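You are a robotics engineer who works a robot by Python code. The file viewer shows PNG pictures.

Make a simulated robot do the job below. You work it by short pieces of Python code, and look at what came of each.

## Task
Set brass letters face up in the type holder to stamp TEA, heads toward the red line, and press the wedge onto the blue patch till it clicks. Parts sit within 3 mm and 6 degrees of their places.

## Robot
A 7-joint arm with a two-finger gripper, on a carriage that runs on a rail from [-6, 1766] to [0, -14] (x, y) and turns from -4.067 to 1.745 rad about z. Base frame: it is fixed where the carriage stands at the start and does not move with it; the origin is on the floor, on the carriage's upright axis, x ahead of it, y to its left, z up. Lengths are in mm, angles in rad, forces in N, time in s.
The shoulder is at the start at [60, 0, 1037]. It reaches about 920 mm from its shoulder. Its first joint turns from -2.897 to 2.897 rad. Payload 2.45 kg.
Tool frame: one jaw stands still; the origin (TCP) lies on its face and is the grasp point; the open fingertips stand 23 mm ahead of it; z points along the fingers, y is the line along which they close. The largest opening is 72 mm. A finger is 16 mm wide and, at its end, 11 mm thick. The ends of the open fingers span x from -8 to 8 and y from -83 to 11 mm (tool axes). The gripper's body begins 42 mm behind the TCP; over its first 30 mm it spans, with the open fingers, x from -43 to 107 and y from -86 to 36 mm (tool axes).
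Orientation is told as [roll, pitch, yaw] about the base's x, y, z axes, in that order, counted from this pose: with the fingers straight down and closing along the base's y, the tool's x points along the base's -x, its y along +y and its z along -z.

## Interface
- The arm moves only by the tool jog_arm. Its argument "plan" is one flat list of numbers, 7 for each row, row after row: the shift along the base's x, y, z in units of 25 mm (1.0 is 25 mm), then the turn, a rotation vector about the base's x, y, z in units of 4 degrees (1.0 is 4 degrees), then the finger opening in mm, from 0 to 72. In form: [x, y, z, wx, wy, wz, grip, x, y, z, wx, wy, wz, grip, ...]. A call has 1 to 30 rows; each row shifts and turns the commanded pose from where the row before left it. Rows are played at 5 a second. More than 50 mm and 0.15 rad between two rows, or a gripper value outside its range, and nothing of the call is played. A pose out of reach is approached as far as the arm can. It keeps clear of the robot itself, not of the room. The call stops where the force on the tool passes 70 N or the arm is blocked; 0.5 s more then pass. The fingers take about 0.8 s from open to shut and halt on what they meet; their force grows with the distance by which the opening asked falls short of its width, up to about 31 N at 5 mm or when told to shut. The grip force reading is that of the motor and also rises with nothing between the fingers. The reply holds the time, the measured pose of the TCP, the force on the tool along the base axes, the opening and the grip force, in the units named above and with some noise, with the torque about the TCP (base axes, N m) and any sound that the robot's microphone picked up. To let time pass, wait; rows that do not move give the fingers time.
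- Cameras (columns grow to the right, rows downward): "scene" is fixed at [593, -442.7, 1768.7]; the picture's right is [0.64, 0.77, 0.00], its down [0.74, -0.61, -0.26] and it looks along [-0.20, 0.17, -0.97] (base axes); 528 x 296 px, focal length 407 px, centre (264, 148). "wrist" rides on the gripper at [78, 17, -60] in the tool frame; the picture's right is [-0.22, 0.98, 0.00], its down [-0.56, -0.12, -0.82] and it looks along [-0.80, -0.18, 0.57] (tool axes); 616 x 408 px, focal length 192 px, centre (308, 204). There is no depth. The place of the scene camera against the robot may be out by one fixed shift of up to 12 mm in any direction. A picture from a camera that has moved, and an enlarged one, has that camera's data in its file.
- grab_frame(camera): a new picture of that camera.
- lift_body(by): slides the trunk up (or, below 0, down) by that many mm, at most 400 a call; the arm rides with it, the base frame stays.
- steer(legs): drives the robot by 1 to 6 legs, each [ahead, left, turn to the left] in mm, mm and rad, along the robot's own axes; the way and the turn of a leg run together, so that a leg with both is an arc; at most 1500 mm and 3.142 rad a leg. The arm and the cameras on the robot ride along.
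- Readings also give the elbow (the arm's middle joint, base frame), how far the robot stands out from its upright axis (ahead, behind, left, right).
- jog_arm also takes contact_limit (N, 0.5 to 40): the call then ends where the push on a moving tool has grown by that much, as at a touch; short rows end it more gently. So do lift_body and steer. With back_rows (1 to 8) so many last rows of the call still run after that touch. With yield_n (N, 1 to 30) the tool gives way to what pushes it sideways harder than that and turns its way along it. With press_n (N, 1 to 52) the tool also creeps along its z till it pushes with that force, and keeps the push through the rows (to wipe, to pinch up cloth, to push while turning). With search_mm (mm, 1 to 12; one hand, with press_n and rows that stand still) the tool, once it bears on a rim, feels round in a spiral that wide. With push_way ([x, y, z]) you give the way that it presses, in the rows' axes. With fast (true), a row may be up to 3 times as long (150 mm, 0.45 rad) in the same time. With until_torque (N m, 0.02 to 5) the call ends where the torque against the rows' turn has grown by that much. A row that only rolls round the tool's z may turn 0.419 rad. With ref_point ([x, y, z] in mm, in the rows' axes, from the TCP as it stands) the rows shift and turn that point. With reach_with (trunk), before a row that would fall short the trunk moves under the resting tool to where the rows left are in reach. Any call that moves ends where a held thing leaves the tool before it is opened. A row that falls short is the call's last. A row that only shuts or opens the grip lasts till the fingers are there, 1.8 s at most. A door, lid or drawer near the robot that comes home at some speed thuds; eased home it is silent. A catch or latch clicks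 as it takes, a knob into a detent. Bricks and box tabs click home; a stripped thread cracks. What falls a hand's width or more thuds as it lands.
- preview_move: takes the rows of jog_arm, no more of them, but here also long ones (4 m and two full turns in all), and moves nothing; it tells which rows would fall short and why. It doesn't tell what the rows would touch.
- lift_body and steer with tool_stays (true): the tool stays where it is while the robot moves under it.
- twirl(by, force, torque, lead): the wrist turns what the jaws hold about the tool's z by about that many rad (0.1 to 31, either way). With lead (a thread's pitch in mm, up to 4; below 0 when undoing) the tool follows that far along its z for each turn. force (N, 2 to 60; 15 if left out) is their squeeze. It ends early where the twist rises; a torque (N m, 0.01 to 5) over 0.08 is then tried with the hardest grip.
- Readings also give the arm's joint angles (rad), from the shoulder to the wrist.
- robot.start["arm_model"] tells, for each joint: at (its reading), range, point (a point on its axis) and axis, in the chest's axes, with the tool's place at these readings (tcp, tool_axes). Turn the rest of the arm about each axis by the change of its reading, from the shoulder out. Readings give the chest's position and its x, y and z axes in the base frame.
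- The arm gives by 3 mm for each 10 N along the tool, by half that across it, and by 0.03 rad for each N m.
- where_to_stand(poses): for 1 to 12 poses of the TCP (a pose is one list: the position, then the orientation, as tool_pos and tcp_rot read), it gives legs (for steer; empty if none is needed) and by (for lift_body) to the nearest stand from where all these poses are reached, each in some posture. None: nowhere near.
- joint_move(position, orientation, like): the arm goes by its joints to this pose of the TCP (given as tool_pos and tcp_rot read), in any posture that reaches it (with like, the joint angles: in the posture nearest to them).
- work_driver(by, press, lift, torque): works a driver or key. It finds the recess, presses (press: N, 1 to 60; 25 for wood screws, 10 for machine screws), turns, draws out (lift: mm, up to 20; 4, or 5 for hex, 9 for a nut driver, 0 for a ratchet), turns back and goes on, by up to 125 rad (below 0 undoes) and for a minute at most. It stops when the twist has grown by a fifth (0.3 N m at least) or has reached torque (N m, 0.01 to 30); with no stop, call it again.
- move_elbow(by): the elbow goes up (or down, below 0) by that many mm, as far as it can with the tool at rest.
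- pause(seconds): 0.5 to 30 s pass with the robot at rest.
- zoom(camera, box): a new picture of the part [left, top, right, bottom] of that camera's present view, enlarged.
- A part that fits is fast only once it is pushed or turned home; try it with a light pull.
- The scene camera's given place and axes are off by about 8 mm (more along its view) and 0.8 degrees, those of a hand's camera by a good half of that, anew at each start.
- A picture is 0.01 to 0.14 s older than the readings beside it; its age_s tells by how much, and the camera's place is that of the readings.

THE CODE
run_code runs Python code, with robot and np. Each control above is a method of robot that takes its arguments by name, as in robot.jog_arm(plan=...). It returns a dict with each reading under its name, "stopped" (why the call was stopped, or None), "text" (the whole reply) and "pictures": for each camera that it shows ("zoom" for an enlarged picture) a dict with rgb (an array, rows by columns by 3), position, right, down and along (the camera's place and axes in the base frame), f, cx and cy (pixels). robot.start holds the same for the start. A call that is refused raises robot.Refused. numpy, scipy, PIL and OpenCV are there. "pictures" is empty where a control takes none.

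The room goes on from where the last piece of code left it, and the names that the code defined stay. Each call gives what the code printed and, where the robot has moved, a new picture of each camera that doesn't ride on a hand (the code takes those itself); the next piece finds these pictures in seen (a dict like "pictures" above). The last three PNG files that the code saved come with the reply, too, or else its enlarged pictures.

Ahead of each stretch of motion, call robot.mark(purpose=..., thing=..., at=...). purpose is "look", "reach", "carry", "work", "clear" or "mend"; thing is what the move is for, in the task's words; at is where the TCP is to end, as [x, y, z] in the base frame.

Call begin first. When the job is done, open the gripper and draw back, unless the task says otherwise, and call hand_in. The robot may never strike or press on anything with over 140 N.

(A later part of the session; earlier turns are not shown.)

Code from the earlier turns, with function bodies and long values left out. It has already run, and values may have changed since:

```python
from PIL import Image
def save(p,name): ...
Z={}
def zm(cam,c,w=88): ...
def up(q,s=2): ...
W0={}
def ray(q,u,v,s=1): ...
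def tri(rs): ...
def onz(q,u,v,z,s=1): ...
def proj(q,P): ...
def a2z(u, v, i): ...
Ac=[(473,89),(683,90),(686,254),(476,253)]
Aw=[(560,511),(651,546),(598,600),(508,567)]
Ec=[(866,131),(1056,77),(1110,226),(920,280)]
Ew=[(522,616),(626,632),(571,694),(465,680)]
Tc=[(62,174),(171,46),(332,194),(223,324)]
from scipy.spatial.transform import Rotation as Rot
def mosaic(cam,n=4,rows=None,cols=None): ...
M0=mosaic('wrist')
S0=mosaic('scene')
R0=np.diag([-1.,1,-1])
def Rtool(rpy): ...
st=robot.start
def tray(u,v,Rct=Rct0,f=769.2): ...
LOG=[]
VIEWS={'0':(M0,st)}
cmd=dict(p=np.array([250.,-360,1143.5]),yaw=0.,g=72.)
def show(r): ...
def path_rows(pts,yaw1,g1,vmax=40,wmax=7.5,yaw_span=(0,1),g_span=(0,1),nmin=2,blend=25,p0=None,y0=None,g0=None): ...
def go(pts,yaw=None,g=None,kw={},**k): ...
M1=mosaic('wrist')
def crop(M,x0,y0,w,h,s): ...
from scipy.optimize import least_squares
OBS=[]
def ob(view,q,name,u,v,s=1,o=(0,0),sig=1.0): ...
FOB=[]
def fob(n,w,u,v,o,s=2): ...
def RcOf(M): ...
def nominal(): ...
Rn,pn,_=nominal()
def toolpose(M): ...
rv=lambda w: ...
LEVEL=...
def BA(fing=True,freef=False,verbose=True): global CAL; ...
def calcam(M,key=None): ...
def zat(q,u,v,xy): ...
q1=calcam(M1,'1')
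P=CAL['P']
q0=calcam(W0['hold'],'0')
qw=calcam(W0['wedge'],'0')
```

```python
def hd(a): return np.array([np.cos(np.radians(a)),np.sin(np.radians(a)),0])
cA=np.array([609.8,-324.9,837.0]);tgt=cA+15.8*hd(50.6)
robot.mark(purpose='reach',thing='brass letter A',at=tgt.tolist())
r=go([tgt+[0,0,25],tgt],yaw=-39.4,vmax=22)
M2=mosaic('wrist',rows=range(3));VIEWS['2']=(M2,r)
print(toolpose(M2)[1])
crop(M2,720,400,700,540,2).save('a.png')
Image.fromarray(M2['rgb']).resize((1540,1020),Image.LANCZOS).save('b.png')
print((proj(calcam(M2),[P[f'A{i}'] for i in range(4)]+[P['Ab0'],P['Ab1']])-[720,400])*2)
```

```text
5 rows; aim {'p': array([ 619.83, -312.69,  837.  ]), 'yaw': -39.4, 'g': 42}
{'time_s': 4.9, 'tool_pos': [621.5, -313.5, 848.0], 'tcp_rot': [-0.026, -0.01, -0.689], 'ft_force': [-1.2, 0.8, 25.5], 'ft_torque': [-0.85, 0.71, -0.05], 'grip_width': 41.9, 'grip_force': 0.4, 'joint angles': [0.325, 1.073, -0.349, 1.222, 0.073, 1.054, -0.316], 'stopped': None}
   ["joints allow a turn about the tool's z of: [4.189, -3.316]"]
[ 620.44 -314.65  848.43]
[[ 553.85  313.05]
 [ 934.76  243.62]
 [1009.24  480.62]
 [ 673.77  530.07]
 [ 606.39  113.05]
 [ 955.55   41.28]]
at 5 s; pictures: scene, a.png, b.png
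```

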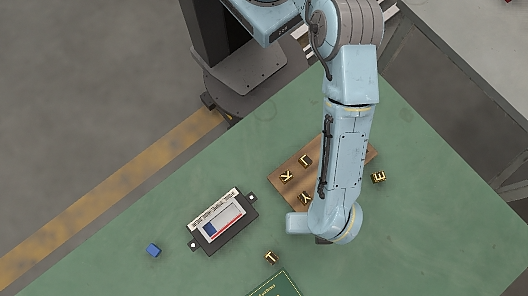

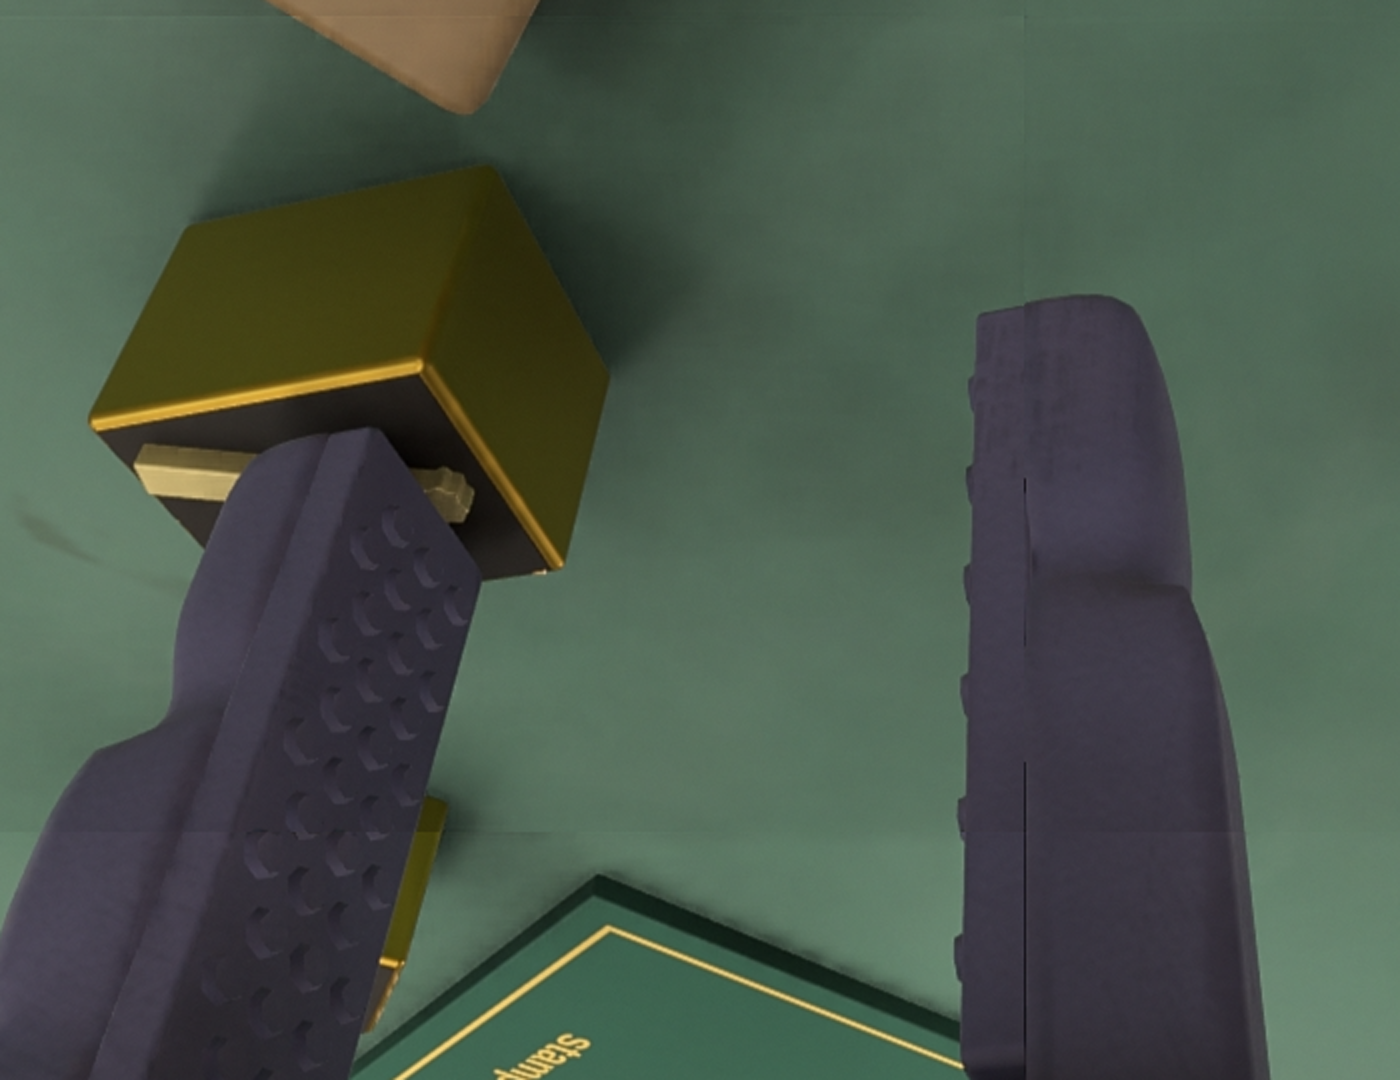

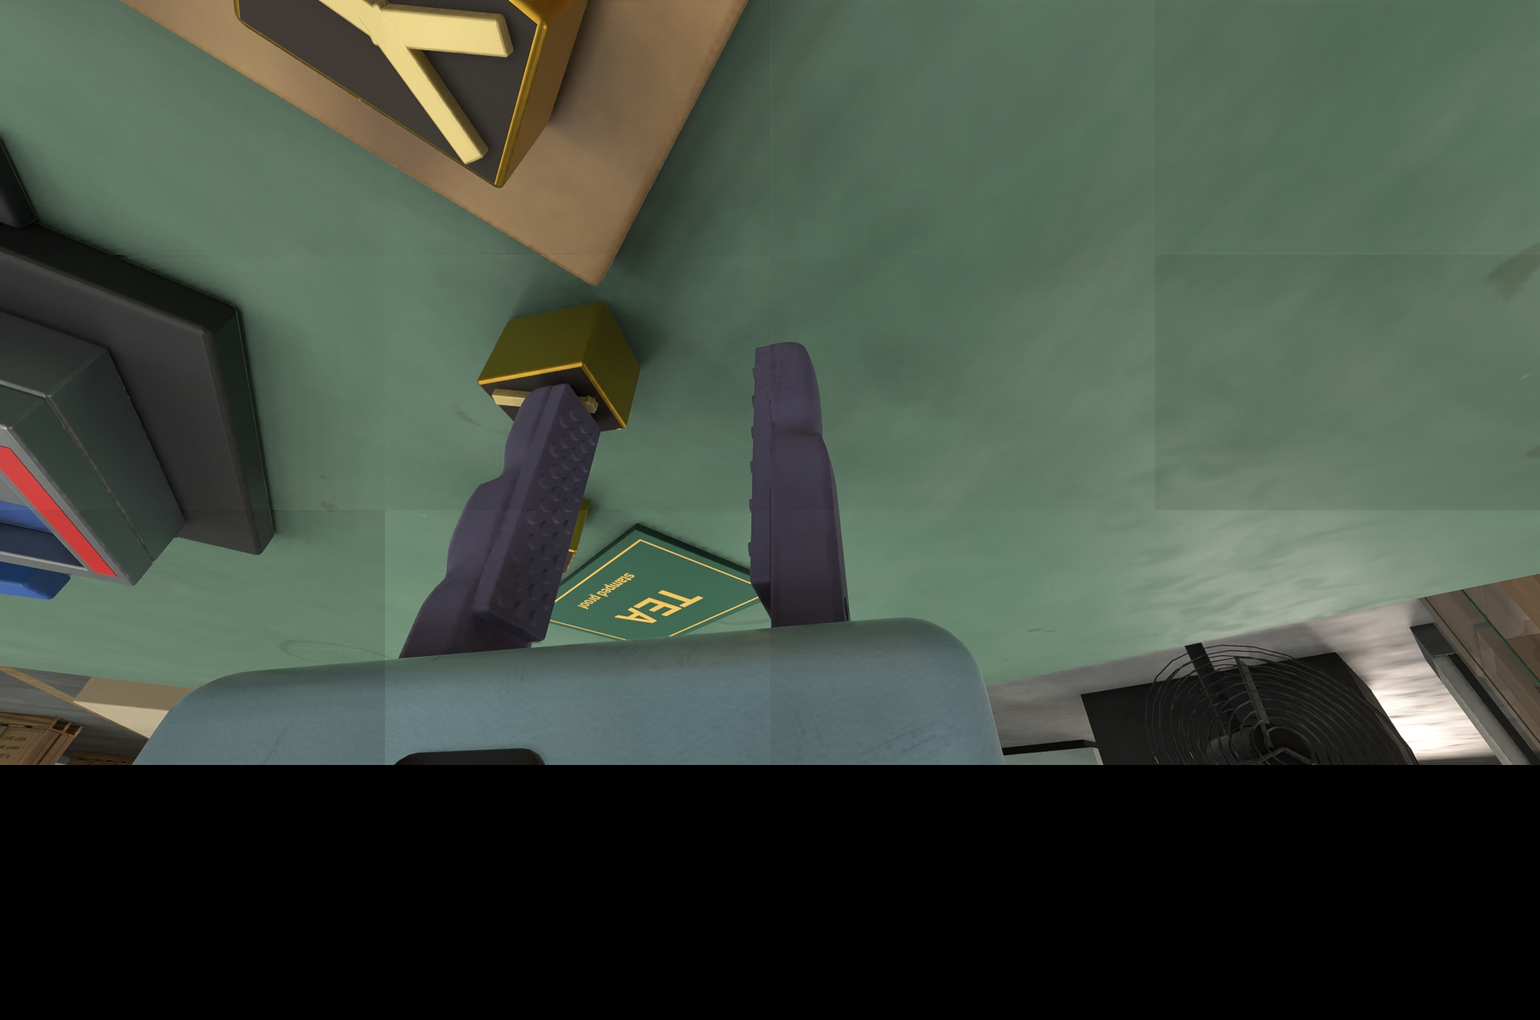

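```python
q2=calcam(M2)
print('c0 pred',(proj(q2,P['c0'])-[720,400])*2,'obs 609,928; Y3 pred',proj(q2,P['Y3'])/1.6,'obs 499,185')
A2=np.array([onz(q2,720+u/2,400+v/2,824) for u,v in [(93,423),(422,365),(561,567)]]);print(A2)
B2=np.array([onz(q2,720+u/2,400+v/2,800.7) for u,v in [(188,227),(492,165),(610,374)]]);print(B2)
for Q in (A2,B2): print((Q[0]+Q[2])/2,np.degrees(np.arctan2(*(Q[1]-Q[0])[[1,0]])),np.degrees(np.arctan2(*(Q[2]-Q[1])[[1,0]]))+90)
print(r['text'])
```

```text
c0 pred [[616.84 928.62]] obs 609,928; Y3 pred [[505.29 186.35]] obs 499,185
[[ 570.99 -359.26  824.  ]
 [ 587.95 -338.6   824.  ]
 [ 604.15 -351.48  824.  ]]
[[ 570.52 -359.46  800.7 ]
 [ 587.79 -338.33  800.7 ]
 [ 604.08 -351.34  800.7 ]]
[ 587.57 -355.37  824.  ] 50.61263476752727 51.495524256795804
[ 587.3 -355.4  800.7] 50.74055126726172 51.39711441920013
time_s: 4.9
tool_pos: [621.5, -313.5, 848.0]
tcp_rot: [-0.026, -0.01, -0.689]
ft_force: [-1.2, 0.8, 25.5]
ft_torque: [-0.85, 0.71, -0.05]
grip_width: 41.9
grip_force: 0.4
joint angles: [0.325, 1.073, -0.349, 1.222, 0.073, 1.054, -0.316]
elbow: [410.3, -133.0, 1197.9]
joints allow a turn about the tool's z of: [4.189, -3.316]
trunk travel left (down, up): [-520.0, 70.0]
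robot x, y, heading: [0.3, 0.3, 0.0]
stands out: [687.0, 228.0, 1976.0, 386.0]
chest position: [-1.5, 1.1, 1038.1]
chest axes: [[1.0, 0.0001, 0.0013], [-0.0001, 1.0, -0.0009], [-0.0013, 0.0009, 1.0]]
at 5 s; pictures: none, as the robot has not moved
```

```python
cA=np.array([587.7,-355.0,837.0]);tgt=cA+16*hd(50.9)
robot.mark(purpose='mend',thing='brass letter A',at=(tgt+[0,0,26]).tolist())
r=go([cmd['p']+[0,0,30],tgt+[0,0,26]],yaw=-39.1,vmax=18,blend=10,yaw_span=(.4,1))
M3=mosaic('wrist',rows=range(3));VIEWS['3']=(M3,r);del VIEWS['2']
print(toolpose(M3)[1])
crop(M3,720,300,700,540,2).save('a.png')
Image.fromarray(M3['rgb'][:1224]).resize((1540,765),Image.LANCZOS).save('b.png')
print((proj(calcam(M3),np.r_[A2,B2,[P['c0']]])-[720,300])*2)
```

```text
6 rows; aim {'p': array([ 597.79, -342.58,  863.  ]), 'yaw': -39.1, 'g': 42}
{'time_s': 6.5, 'tool_pos': [598.8, -342.3, 861.2], 'tcp_rot': [-0.002, 0.0, -0.681], 'ft_force': [-0.2, -0.2, -0.2], 'ft_torque': [0.0, -0.01, -0.02], 'grip_width': 41.9, 'grip_force': 0.1, 'joint angles': [0.396, 1.033, -0.326, 1.25, 0.065, 1.068, -0.396], 'stopped': None}
   ["joints allow a turn about the tool's z of: [4.712, -3.142]"]
[ 598.67 -343.93  861.27]
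[[ 560.22  417.43]
 [ 916.36  346.22]
 [ 987.22  581.02]
 [ 602.19  245.68]
 [ 927.58  173.64]
 [ 990.34  408.53]
 [ 855.6  1034.32]]
at 6 s; pictures: scene, a.png, b.png
```

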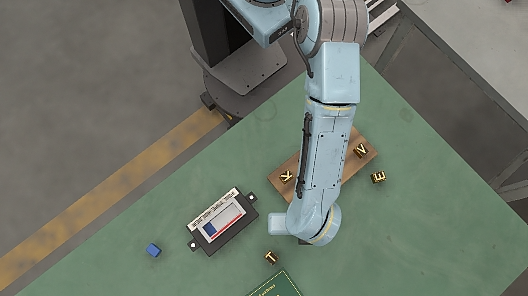

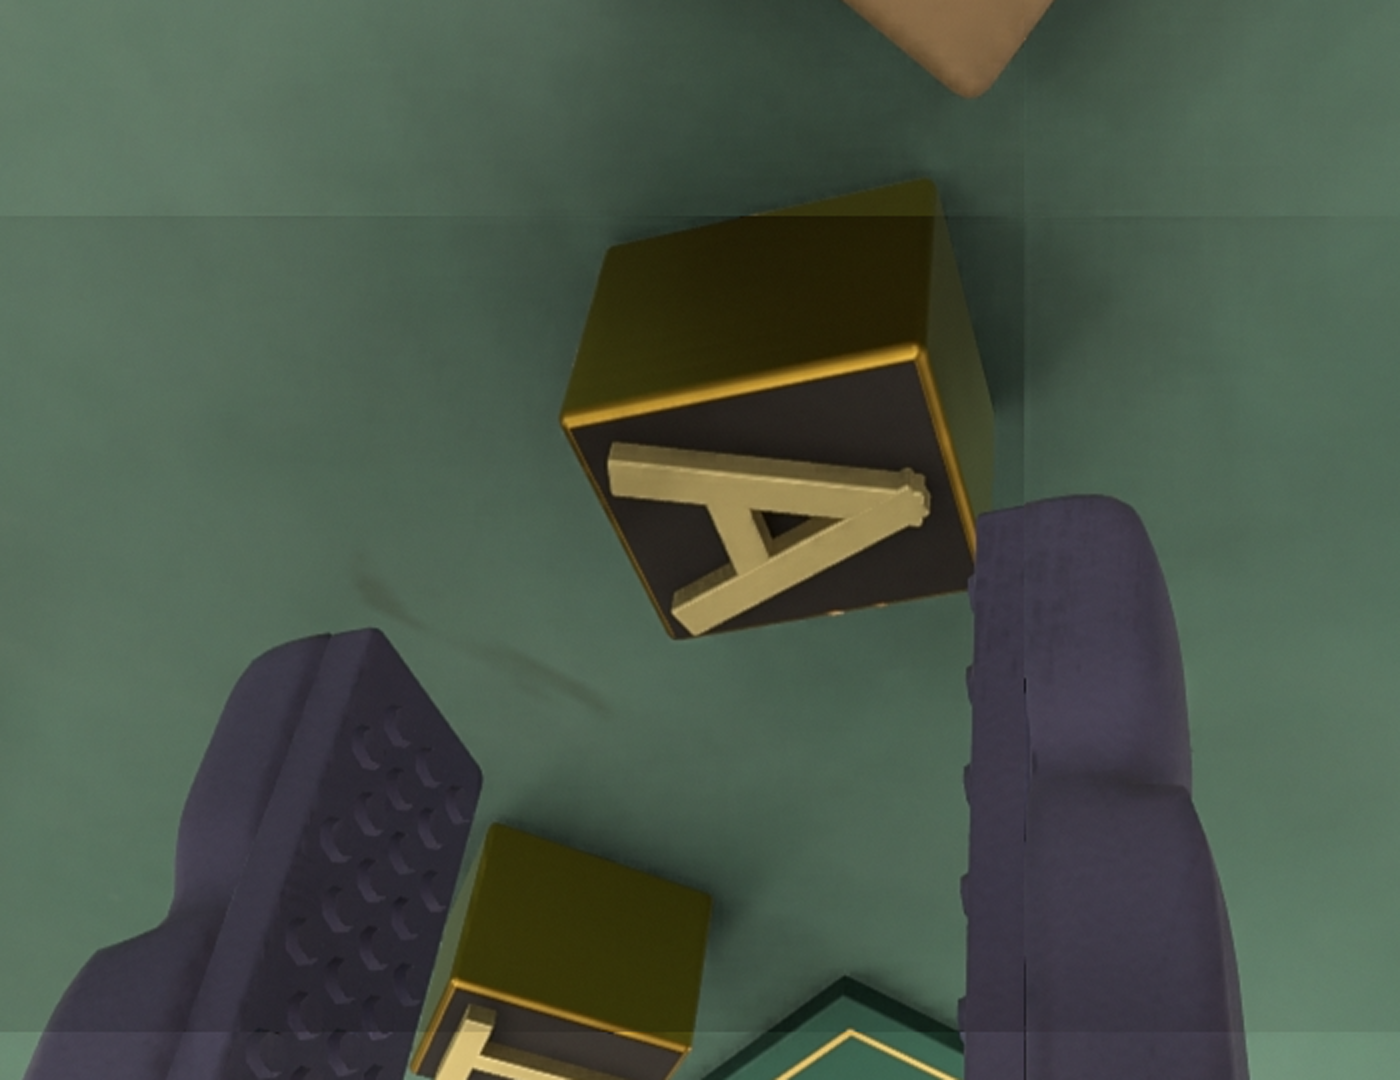

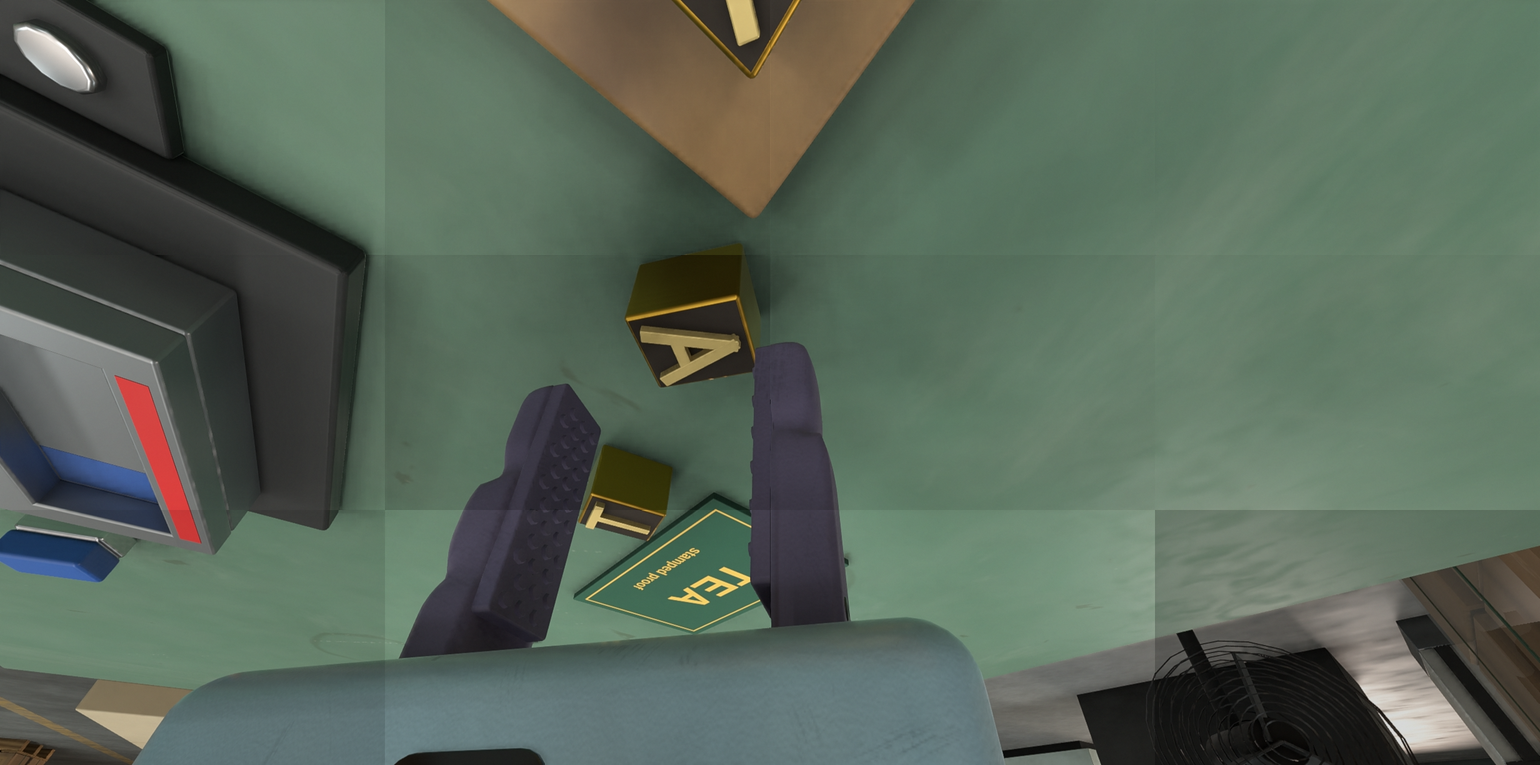

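```python
q3=calcam(M3);Rt,pt=toolpose(M3)
A3=np.array([onz(q3,720+u/2,300+v/2,824) for u,v in [(565,423),(918,353),(675,637)]]);print(A3,(A3[1]+A3[2])/2)
print((A3-pt)@Rt, ((A3[1]+A3[2])/2-pt)@Rt)
am=st['arm_model']
def FK(r):
    T=np.array(am['tcp'],float);R=np.array(am['tool_axes']).T
    for j in range(6,-1,-1):
        Q=rv(np.array(am['axis'][j])*(r['joint angles'][j]-am['at'][j]));p=np.array(am['point'][j]);T=Q@(T-p)+p;R=Q@R
    Cx=np.array(r['chest axes']).T
    return Cx@R,Cx@T+np.array(r['chest position'])
def eul(R): return Rot.from_matrix(R@R0).as_euler('xyz')
for M,r_ in [(M0,st),(M1,LOG[0]),(M2,LOG[1]),(M3,LOG[2])]:
    R,p=FK(r_);Rt_,pt_=toolpose(M);print(p,np.round(eul(R)*1000,1),'|',r_['tool_pos'],r_['tcp_rot'],'|',pt_,np.round(eul(Rt_)*1000,1))
```

```text
[[ 571.46 -359.46  824.  ]
 [ 588.34 -338.94  824.  ]
 [ 587.31 -372.33  824.  ]] [ 587.83 -355.63  824.  ]
[[ 11.35 -29.2   37.28]
 [ 11.13  -2.63  37.29]
 [ -9.07 -29.24  37.25]] [  1.03 -15.93  37.27]
[ 250.86 -360.21 1141.73] [-1.1 -0.2  2.2] | [250.1, -360.2, 1143.5] [0.002, 0.0, -0.001] | [ 250.09 -360.13 1143.33] [-0.1  0.5 -0.8]
[ 613.53 -308.72  898.39] [  -1.6   -2.9 -697.4] | [612.3, -308.4, 898.8] [-0.002, -0.002, -0.698] | [ 612.27 -308.46  898.97] [   0.1   -2.5 -698.2]
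[ 621.29 -312.93  849.27] [ -26.9  -10.6 -689.9] | [621.5, -313.5, 848.0] [-0.026, -0.01, -0.689] | [ 620.44 -314.65  848.43] [ -26.5  -10.8 -688.6]
[ 598.92 -343.04  862.7 ] [  -1.7   -0.9 -680.1] | [598.8, -342.3, 861.2] [-0.002, 0.0, -0.681] | [ 598.67 -343.93  861.27] [   0.3    1.2 -679.9]
at 6 s; pictures: none, as the robot has not moved
```

```python
def tl(dx,dy,dz=0):
    return Rtool([0,0,np.radians(cmd['yaw'])])@np.array([dx,dy,dz],float)
def grip(g):
    cmd['g']=g; return show(robot.jog_arm(plan=[0,0,0,0,0,0,g]))
tgt=cmd['p']+tl(1.0,-0.3,24.3)
robot.mark(purpose='reach',thing='brass letter A',at=tgt.tolist())
r=go([tgt],vmax=14,kw=dict(contact_limit=6))
q=robot.zoom(camera='wrist',box=[190,100,344,202])['pictures']['zoom'];up(q).save('a.png')
if not r['stopped']:
    r=grip(0)
    M4=mosaic('wrist',rows=range(3));crop(M4,720,300,700,540,2).save('b.png')
```

```text
4 rows; aim {'p': array([ 596.83, -342.19,  838.7 ]), 'yaw': -39.1, 'g': 42}
{'time_s': 8.1, 'tool_pos': [596.7, -342.3, 837.9], 'tcp_rot': [-0.002, 0.0, -0.681], 'ft_force': [-0.4, -0.2, 0.1], 'ft_torque': [0.04, 0.04, 0.0], 'grip_width': 41.9, 'grip_force': 0.1, 'joint angles': [0.403, 1.066, -0.314, 1.26, 0.089, 1.016, -0.389], 'stopped': None}
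   ["joints allow a turn about the tool's z of: [4.538, -3.142]"]
{'time_s': 8.8, 'tool_pos': [596.6, -342.4, 837.8], 'tcp_rot': [-0.002, 0.0, -0.681], 'ft_force': [-0.9, 0.0, 0.5], 'ft_torque': [0.0, 0.01, -0.01], 'grip_width': 27.2, 'grip_force': 31.3, 'joint angles': [0.403, 1.066, -0.314, 1.26, 0.089, 1.016, -0.389], 'stopped': None}
   ['mean force: [0.07, 0.29, 0.06]', "joints allow a turn about the tool's z of: [4.538, -3.142]"]
at 9 s; pictures: scene, a.png, b.png
```

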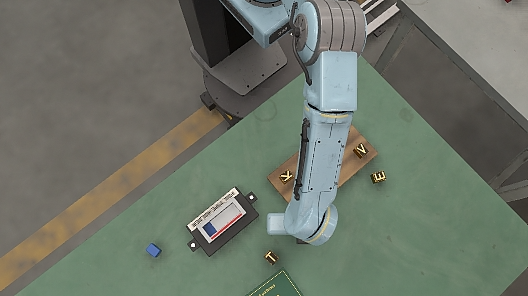

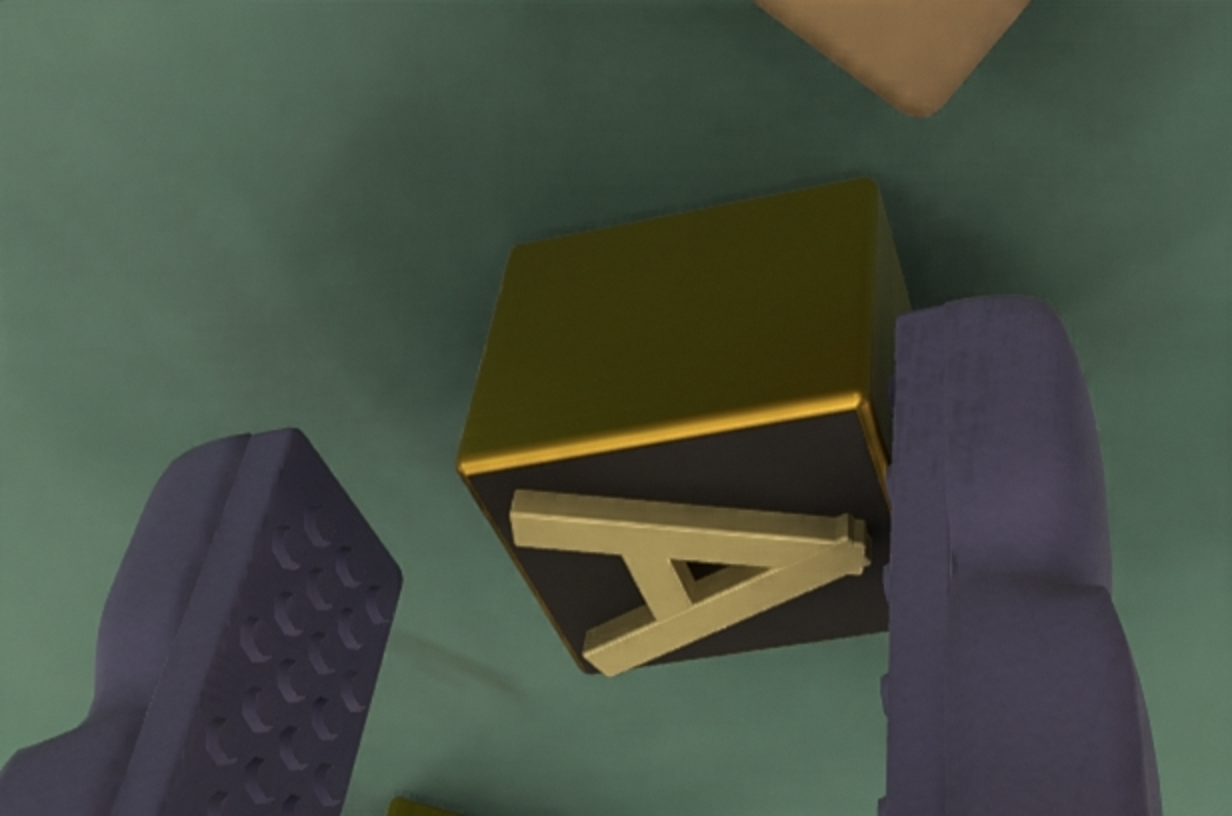

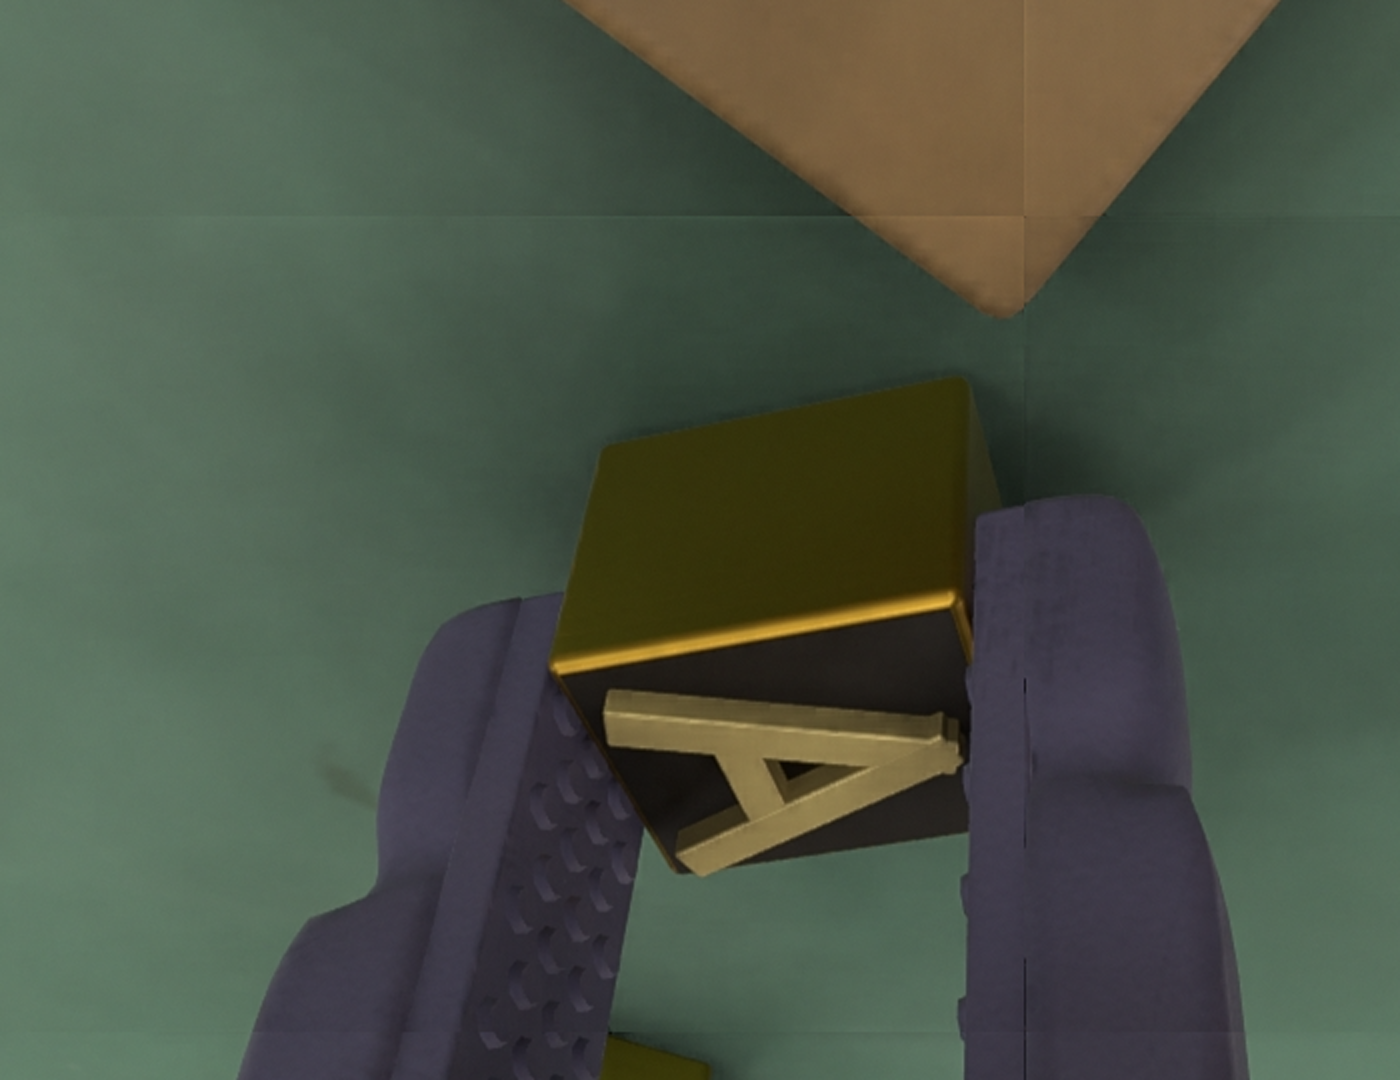

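```python
def toolcam(M):
    q=dict(M);R=CAL['Rm'];q.update(position=CAL['pm'],right=R[:,0],down=R[:,1],along=R[:,2]);return q
qt=toolcam(M4);print(toolpose(M4)[1],FK(r)[1])
print(np.array([onz(qt,720+u/2,300+v/2,13.8) for u,v in [(554,668),(955,600),(676,871)]]),np.array([onz(qt,720+u/2,300+v/2,37.1) for u,v in [(603,446),(962,376)]]))
tgt=np.array([484.6,-443,885.])
robot.mark(purpose='carry',thing='brass letter A',at=[484.6,-440.5,867.5])
r=go([cmd['p']+[0,0,62],tgt+[0,0,18],tgt],yaw=-89.8,vmax=35,blend=35,yaw_span=(.12,.92))
M5=mosaic('wrist',rows=range(3));VIEWS['5']=(M5,r)
print(toolpose(M5)[1],FK(r)[1])
crop(M5,720,300,700,540,2).save('a.png')
Image.fromarray(M5['rgb'][:1224]).resize((1540,765),Image.LANCZOS).save('b.png')
for n in P:
    if n[:2] in('in','re','ou'):print(n,(proj(calcam(M5),P[n])-[720,300])*2)
```

```text
[ 594.58 -342.92  837.59] [ 596.48 -342.76  838.38]
[[  8.59 -27.1   13.8 ]
 [  8.35  -0.13  13.8 ]
 [-12.1  -27.28  13.8 ]] [[  9.1  -27.24  37.1 ]
 [  8.88  -0.02  37.1 ]]
12 rows; aim {'p': array([ 484.6, -443. ,  885. ]), 'yaw': -89.8, 'g': 0}
{'time_s': 11.7, 'tool_pos': [485.1, -442.9, 886.1], 'tcp_rot': [0.002, -0.003, -1.569], 'ft_force': [-0.8, 0.4, -1.4], 'ft_torque': [0.0, 0.01, 0.02], 'grip_width': 27.2, 'grip_force': 30.5, 'joint angles': [0.497, 0.988, -0.56, 1.381, 0.286, 1.096, 0.072], 'stopped': None}
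   ["joints allow a turn about the tool's z of: [4.189, -3.84]"]
[ 484.24 -442.47  884.25] [ 484.62 -443.24  885.58]
in_fl [[969.29 258.45]]
in_fr [[1150.48  982.19]]
in_nl [[573.35 341.1 ]]
in_nr [[ 905.93 1014.44]]
out_fl [[1072.64   90.09]]
out_fr [[1236.62 1015.01]]
out_nl [[400.52 248.5 ]]
out_nr [[ 856.31 1065.24]]
red_fl [[1067.37  245.83]]
red_fr [[1211.65  975.99]]
red_nl [[996.91 259.12]]
red_nr [[1167.06  981.57]]
at 12 s; pictures: scene, a.png, b.png
```

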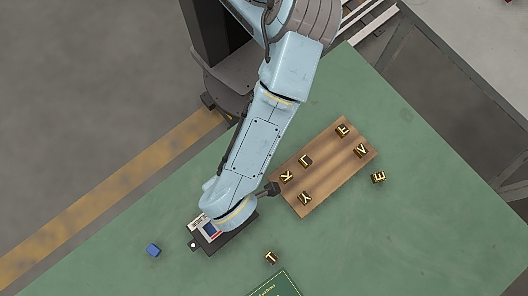

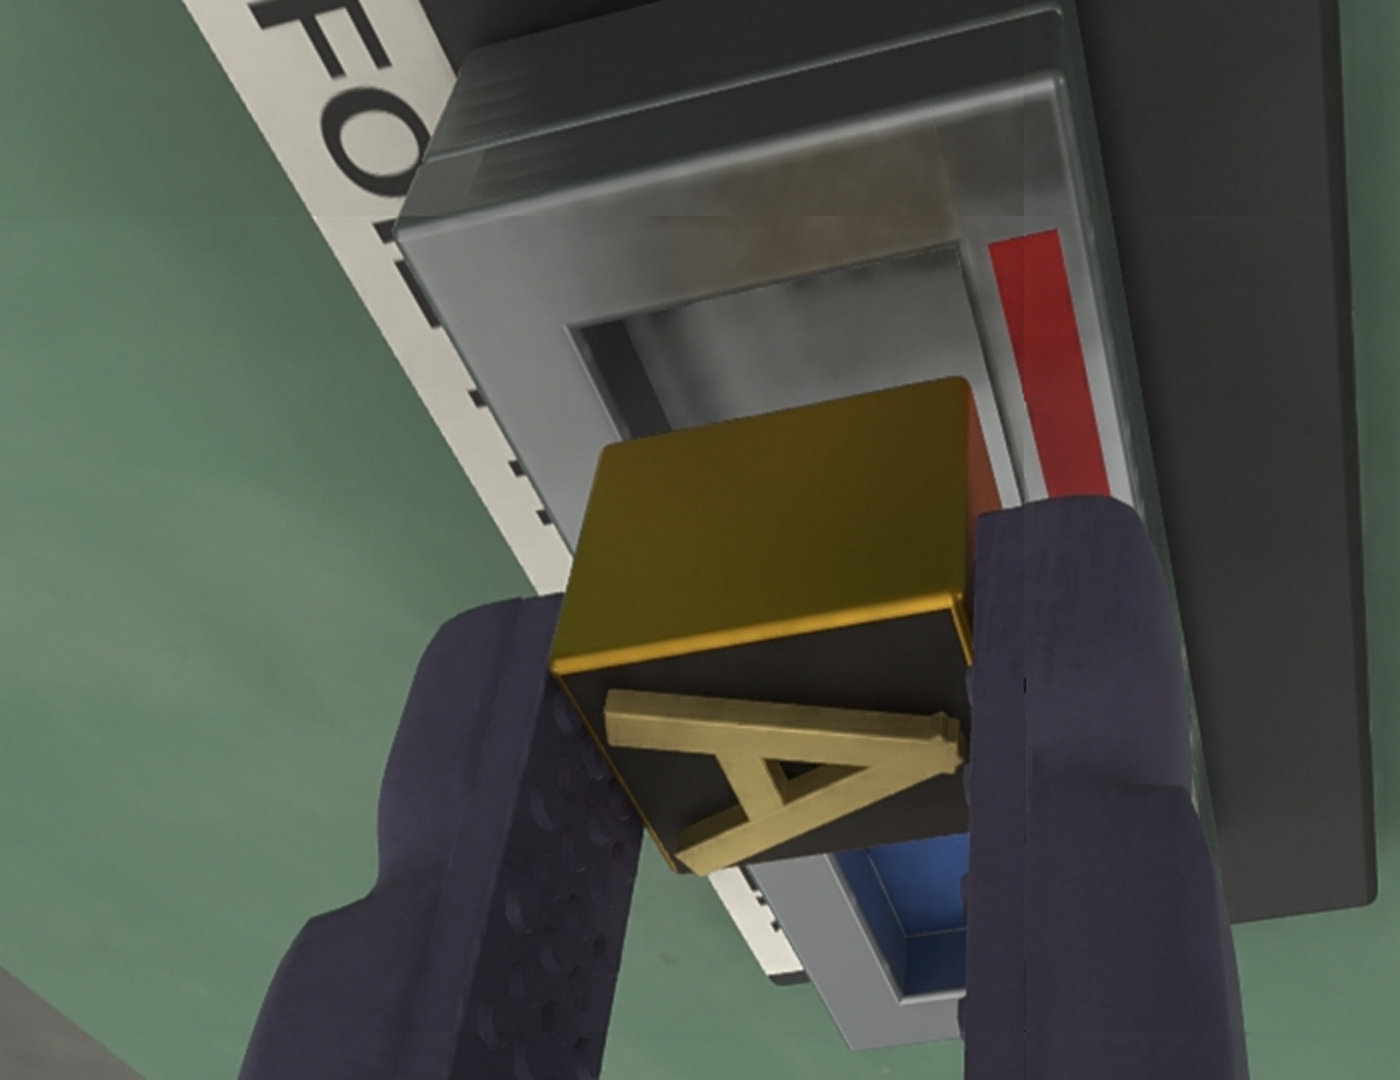

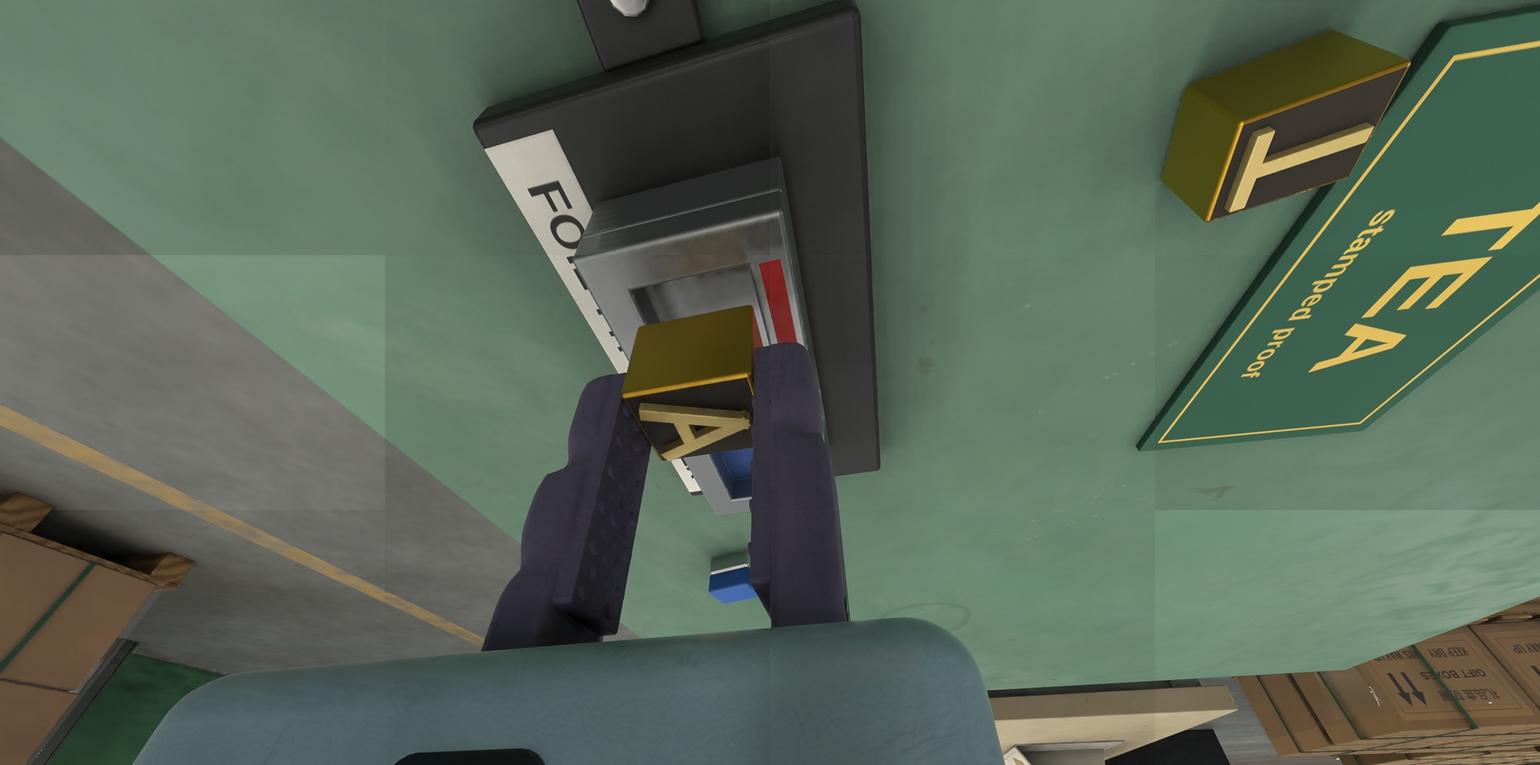

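```python
for n,c in dict(in_fl=(960,241),in_nl=(565,325),in_nr=(900,1003),out_fl=(1059,78),out_nl=(397,234),out_nr=(851,1050),red_fl=(1058,229),red_nl=(988,244)).items(): ob('5',M5,n,*c,2,(720,300),1.5 if n[0]!='o' else 3)
for n,c in dict(T0=(1208,220),T1=(1242,123),T2=(1409,63),T3=(1347,178),c0=(1455,57),c1=(1160,442),c2=(1362,424)).items(): ob('5',M5,n,*c,1/1.6,(0,0),2)
for i in (0,1): ob('S',Z['T'],f'T{i}',*a2z(*Tc[i],0))
for n,c in dict(T1=(455,983),T2=(690,1048),T0=(412,1071),c0=(850,1033)).items(): ob('3',M3,n,*c,2,(720,300),1.5)
for n,c in dict(Y3=(752,76),red_nl=(115,375),red_fl=(149,386),red_nr=(181,539),red_fr=(202,544),in_nr=(34,503),in_fr=(174,536),c2=(694,631),c1=(579,599)).items(): ob('3',M3,n,*c,1/1.6,(0,0),2)
ALL=[(M0,st),(M1,LOG[0]),(M2,LOG[1]),(M3,LOG[2]),(M4,LOG[4]),(M5,LOG[5])]
sv=VIEWS;VIEWS=dict(enumerate(ALL));Rn,pn,_=nominal();VIEWS=sv;print(pn,_)
for M,r_ in ALL: M['r']=r_
def toolpose(M):
    Ra=RcOf(M)@Rn.T;pa=M['position']-Ra@pn
    r_=M['r'];Rb,pb=Rtool(r_['tcp_rot']),np.array(r_['tool_pos']);Rc_,pc_=FK(r_)
    return Rot.from_matrix(np.array([Ra,Rb,Rc_])).mean().as_matrix(),(pa+pb+pc_)/3
import inspect
BA();
def intool(key,Pw):
    R,p=CAL['C'][key];return ((np.atleast_2d(Pw)-p)@R)@CAL['Rm'].T+CAL['pm']
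P=CAL['P']
print(intool('5',[P[n] for n in ['in_fl','in_nl','in_fr','in_nr']]))
qt=toolcam(M5)
print(np.array([onz(qt,720+u/2,300+v/2,13.8) for u,v in [(554,668),(955,600),(676,871)]]),np.array([onz(qt,720+u/2,300+v/2,37.1) for u,v in [(603,446),(962,376)]]))
```

```text
[ 77.89  17.68 -60.16] [[ 77.76  18.66 -60.26]
 [ 77.74  18.52 -60.6 ]
 [ 77.83  17.02 -60.82]
 [ 76.83  17.25 -60.5 ]
 [ 78.99  16.91 -60.21]
 [ 78.19  17.72 -58.58]]
cost 22.9 367 mount [-4.17  5.07 -0.91 -8.23 -0.29 -3.01] sd [1.29 1.48 1.29 0.48 0.21 0.65] pm [ 69.66  17.39 -63.17] scene [  1.77   2.81  -0.65   3.59 -12.29   5.74] f [ 0. -0.]
dev [[-0.06  0.05  0.12 -0.05  0.02 -0.04]
 [ 0.18 -0.05 -0.21 -0.18 -0.09 -0.06]
 [-0.2   0.07  0.21  0.19  0.07  0.12]
 [-0.08  0.19 -0.12  0.05 -0.01 -0.01]]
A0 [ 593.68 -328.54  823.71] [0.41 0.53 0.83]
A1 [ 610.59 -307.88  823.73] [0.45 0.52 0.84]
A2 [ 626.83 -321.03  823.69] [0.47 0.55 0.83]
A3 [ 609.61 -341.85  823.71] [0.42 0.55 0.83]
Ab0 [ 593.19 -328.5   800.62] [0.43 0.55 0.92]
Ab1 [ 610.61 -307.48  800.42] [0.48 0.53 0.93]
E0 [ 612.55 -128.71  823.65] [0.77 0.68 0.85]
E1 [ 623.4  -103.89  823.62] [0.82 0.71 0.85]
E2 [ 642.77 -112.17  823.1 ] [0.86 1.2  2.7 ]
E3 [ 631.88 -137.02  823.67] [0.77 0.69 0.85]
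Eb0 [ 612.35 -128.81  800.48] [0.81 0.7  0.93]
Eb3 [ 632.07 -137.36  800.51] [0.82 0.71 0.93]
T0 [ 595.5  -451.18  823.95] [0.42 0.6  0.85]
T1 [ 592.31 -430.56  824.19] [0.4  0.56 0.83]
T2 [ 619.16 -426.73  823.68] [0.4  0.57 0.79]
T3 [ 622.41 -447.67  823.56] [0.42 0.6  0.81]
W0 [ 413.37 -647.98  823.95] [0.61 0.69 0.97]
W1 [ 409.33 -629.69  823.73] [0.58 0.66 0.92]
W2 [ 435.12 -623.74  823.62] [0.57 0.66 0.94]
W3 [ 439.24 -641.94  823.52] [0.6  0.7  0.96]
Y0 [ 540.48 -303.28  835.97] [0.39 0.47 0.88]
Y2 [ 567.32 -282.29  836.04] [0.42 0.48 0.95]
Y3 [ 567.32 -303.23  835.79] [0.39 0.46 0.94]
c0 [ 646.66 -436.14  804.27] [0.46 0.61 0.83]
c1 [ 638.16 -564.34  804.1 ] [0.64 0.87 0.88]
c2 [ 716.71 -569.73  804.16] [0.77 0.94 0.89]
in_fl [ 486.05 -428.97  840.14] [0.32 0.42 0.73]
in_fr [ 486.15 -517.4   840.15] [0.39 0.48 0.73]
in_nl [ 455.98 -428.69  840.3 ] [0.33 0.4  0.72]
in_nr [ 456.41 -517.23  840.21] [0.38 0.49 0.73]
lab_r [ 427.25 -543.66  812.28] [0.49 0.54 1.04]
lab_r2 [ 445.36 -543.65  812.79] [0.5  0.56 1.04]
out_fl [ 495.19 -419.77  840.15] [0.34 0.47 0.74]
out_fr [ 495.28 -526.44  840.06] [0.42 0.52 0.75]
out_nl [ 447.33 -419.79  840.23] [0.39 0.42 0.75]
out_nr [ 447.31 -526.55  840.24] [0.4  0.47 0.73]
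red_fl [ 493.03 -429.34  840.59] [0.31 0.43 0.73]
red_fr [ 493.28 -517.12  840.68] [0.39 0.51 0.74]
red_nl [ 487.98 -429.23  840.7 ] [0.31 0.42 0.72]
red_nr [ 488.13 -517.    840.7 ] [0.39 0.49 0.74]
sp1 [ 431.02 -590.82  800.48] [0.5  0.58 0.91]
sp2 [ 406.77 -551.97  800.5 ] [0.5  0.58 0.91]
st [ 749.41 -197.53  800.5 ] [1.41 0.83 0.94]
{'bb': array([  7.8 ,   3.95, -31.97]), 'bf': array([ -8.08,   1.23, -31.45]), 'far': array([-7.37,  0.82, 22.89]), 'near': array([ 7.49,  1.1 , 23.14]), 'notch': array([ 8.15,  4.28, 22.42]), 'sh': array([ 7.96, 12.9 , -4.32])}
[('3', 'c1', array([6.1, 0.3])), ('far', 72, array([-0. , -1.5]))]
[[ 14.08   0.98  45.21]
 [ 14.41 -29.08  44.99]
 [-74.35   0.92  45.44]
 [-74.13 -28.82  45.33]]
[[  8.64 -27.13  13.8 ]
 [  8.36  -0.15  13.8 ]
 [-12.06 -27.34  13.8 ]] [[  9.16 -27.27  37.1 ]
 [  8.9   -0.03  37.1 ]]
at 12 s; pictures: none, as the robot has not moved
```

```python
OBS[:]=[o for o in OBS if not(o[0]=='3' and o[1]=='c1')]
def steps(ds,g=None,**kw):
    g=cmd['g'] if g is None else g
    rows=[[*(np.array(d_)/25),0,0,0,g] for d_ in ds]
    r=robot.jog_arm(plan=[float(x) for x in np.ravel(rows)],**kw)
    cmd['p']=cmd['p']+np.sum(ds,0);cmd['g']=g;print('aim',cmd,'FK',FK(r)[1]);return show(r)
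def look(r,name='a.png',full=None):
    M=mosaic('wrist',rows=range(3));M['r']=r
    crop(M,720,300,700,540,2).save(name)
    if full: Image.fromarray(M['rgb'][:1224]).resize((1540,765),Image.LANCZOS).save(full)
    print('fused',toolpose(M)[1]);return M
robot.mark(purpose='carry',thing='brass letter A',at=(cmd['p']+tl(4.8,-.4,17.6)).tolist())
r=steps([tl(2,-.3,3),tl(1,-.1,4),tl(0,0,4.5),tl(0,0,3.8),tl(1,0,1.6),tl(.8,0,.7)],contact_limit=5)
M6=look(r)
```

```text
aim {'p': array([ 484.18, -438.2 ,  867.4 ]), 'yaw': -89.8, 'g': 0} FK [ 484.65 -439.12  868.33]
{'time_s': 13.7, 'tool_pos': [485.1, -437.8, 867.6], 'tcp_rot': [0.004, -0.005, -1.563], 'ft_force': [1.8, 0.3, 0.8], 'ft_torque': [-0.07, 0.02, 0.04], 'grip_width': 27.2, 'grip_force': 30.9, 'joint angles': [0.496, 1.005, -0.546, 1.403, 0.318, 1.044, 0.073], 'stopped': "stopped in row 6: the force on the tool changed by as much as was asked; the commanded pose now lies on the row's line, as far along as the tool got"}
   ["joints allow a turn about the tool's z of: [4.189, -3.84]", "stopped in row 6: the force on the tool changed by as much as was asked; the commanded pose now lies on the row's line, as far along as the tool got"]
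fused [ 484.67 -438.05  867.74]
at 14 s; pictures: scene, a.png
```

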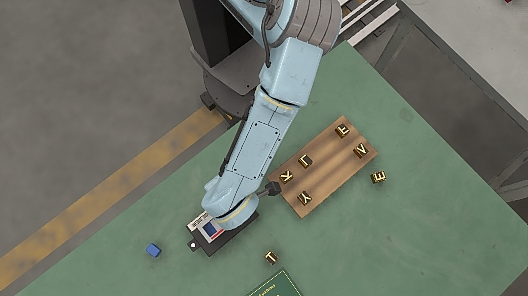

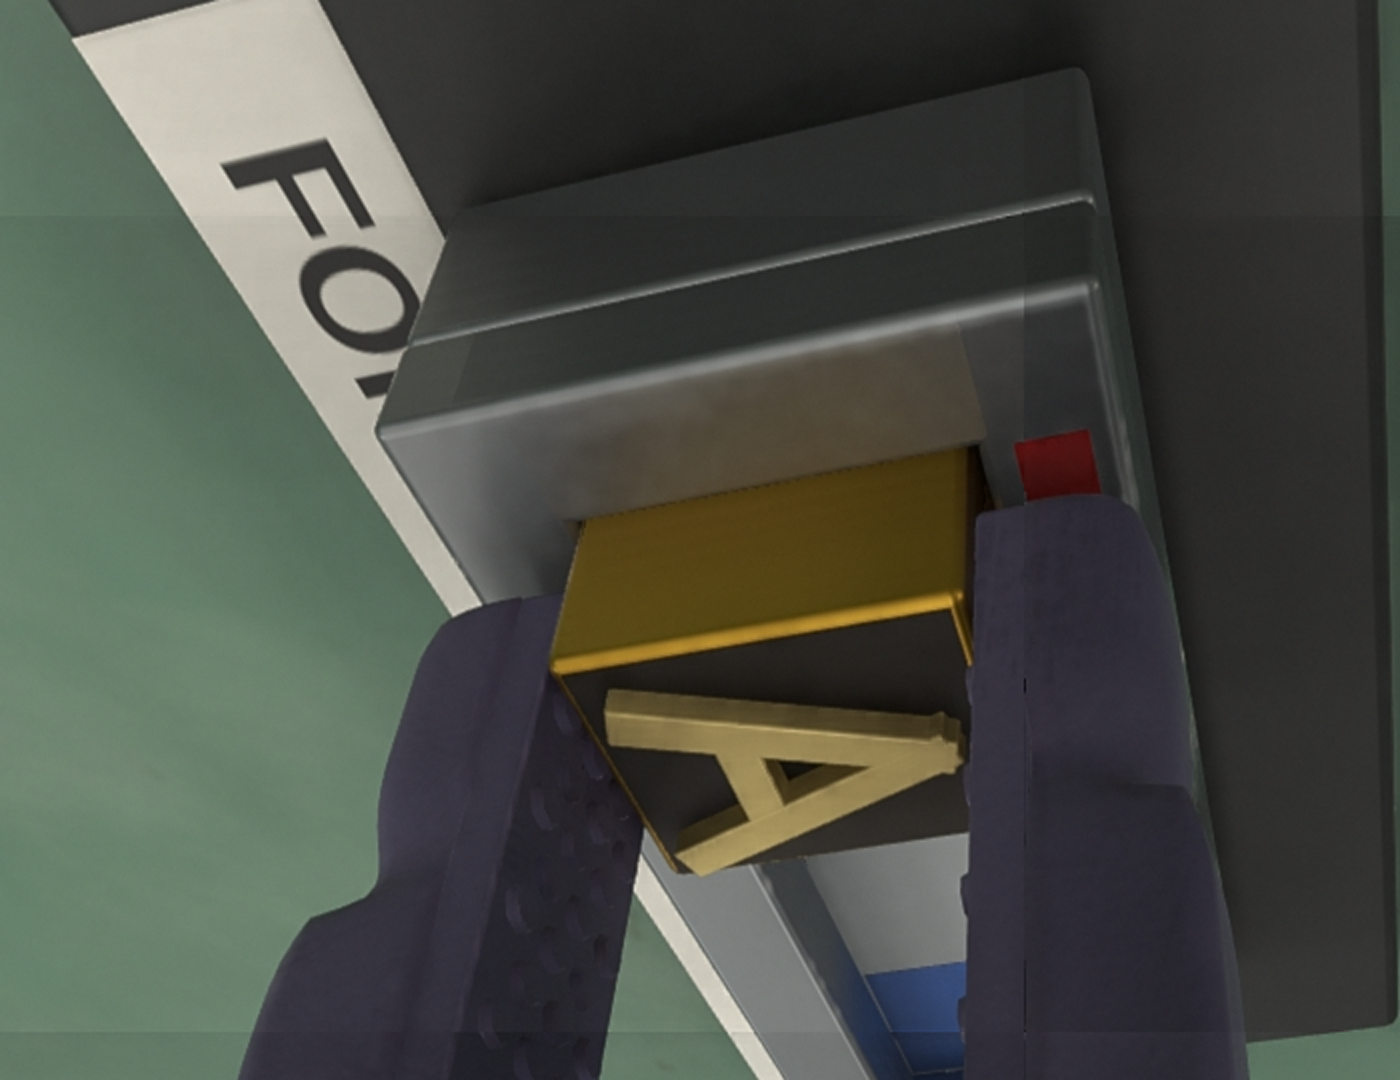

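```python
def locate(M,obs,o=(720,300),s=2):
    """tool pose in the world from known landmarks"""
    Rt,pt=toolpose(M);Pw=np.array([CAL['P'][n] for n in obs]);uv=np.array(list(obs.values()))/s+o
    def f(x):
        R=rv(x[:3]*1e-3)@Rt;p=pt+x[3:];Rc=R@CAL['Rm'];c=(Pw-p-R@CAL['pm'])@Rc
        return np.r_[(c[:,:2]/c[:,2:]*M['f']+[M['cx'],M['cy']]-uv).ravel()/1.2,x[:3]/1.5,x[3:]/1.]
    s_=least_squares(f,np.zeros(6));x=s_.x;R=rv(x[:3]*1e-3)@Rt
    print('tool',pt+x[3:],'yaw',np.degrees(eul(R)),'corr',x,'res',np.round(s_.fun[:-6]*1.2,1));return R,pt+x[3:]
R6,p6=locate(M6,dict(in_fl=(987,443),in_nl=(562,523),out_fl=(1094,284),out_nl=(379,432),red_fl=(1089,430),red_nl=(1014,444)))
print(p6+np.array([[9.3,0,37.2],[9.4,-27.3,37.2],[-1.6,-13.65,37.2]])@R6.T)
```

```text
tool [ 484.1  -438.66  867.58] yaw [  0.22  -0.29 -89.58] corr [-0.04 -0.2  -0.31 -0.57 -0.61 -0.16] res [-1.4 -0.4  0.1 -1.1  1.2 -0.3  0.4  0.3 -0.1  0.8 -0.3  0.7]
[[ 484.17 -429.55  830.33]
 [ 456.87 -429.65  830.23]
 [ 470.6  -440.55  830.34]]
at 14 s; pictures: none, as the robot has not moved
```

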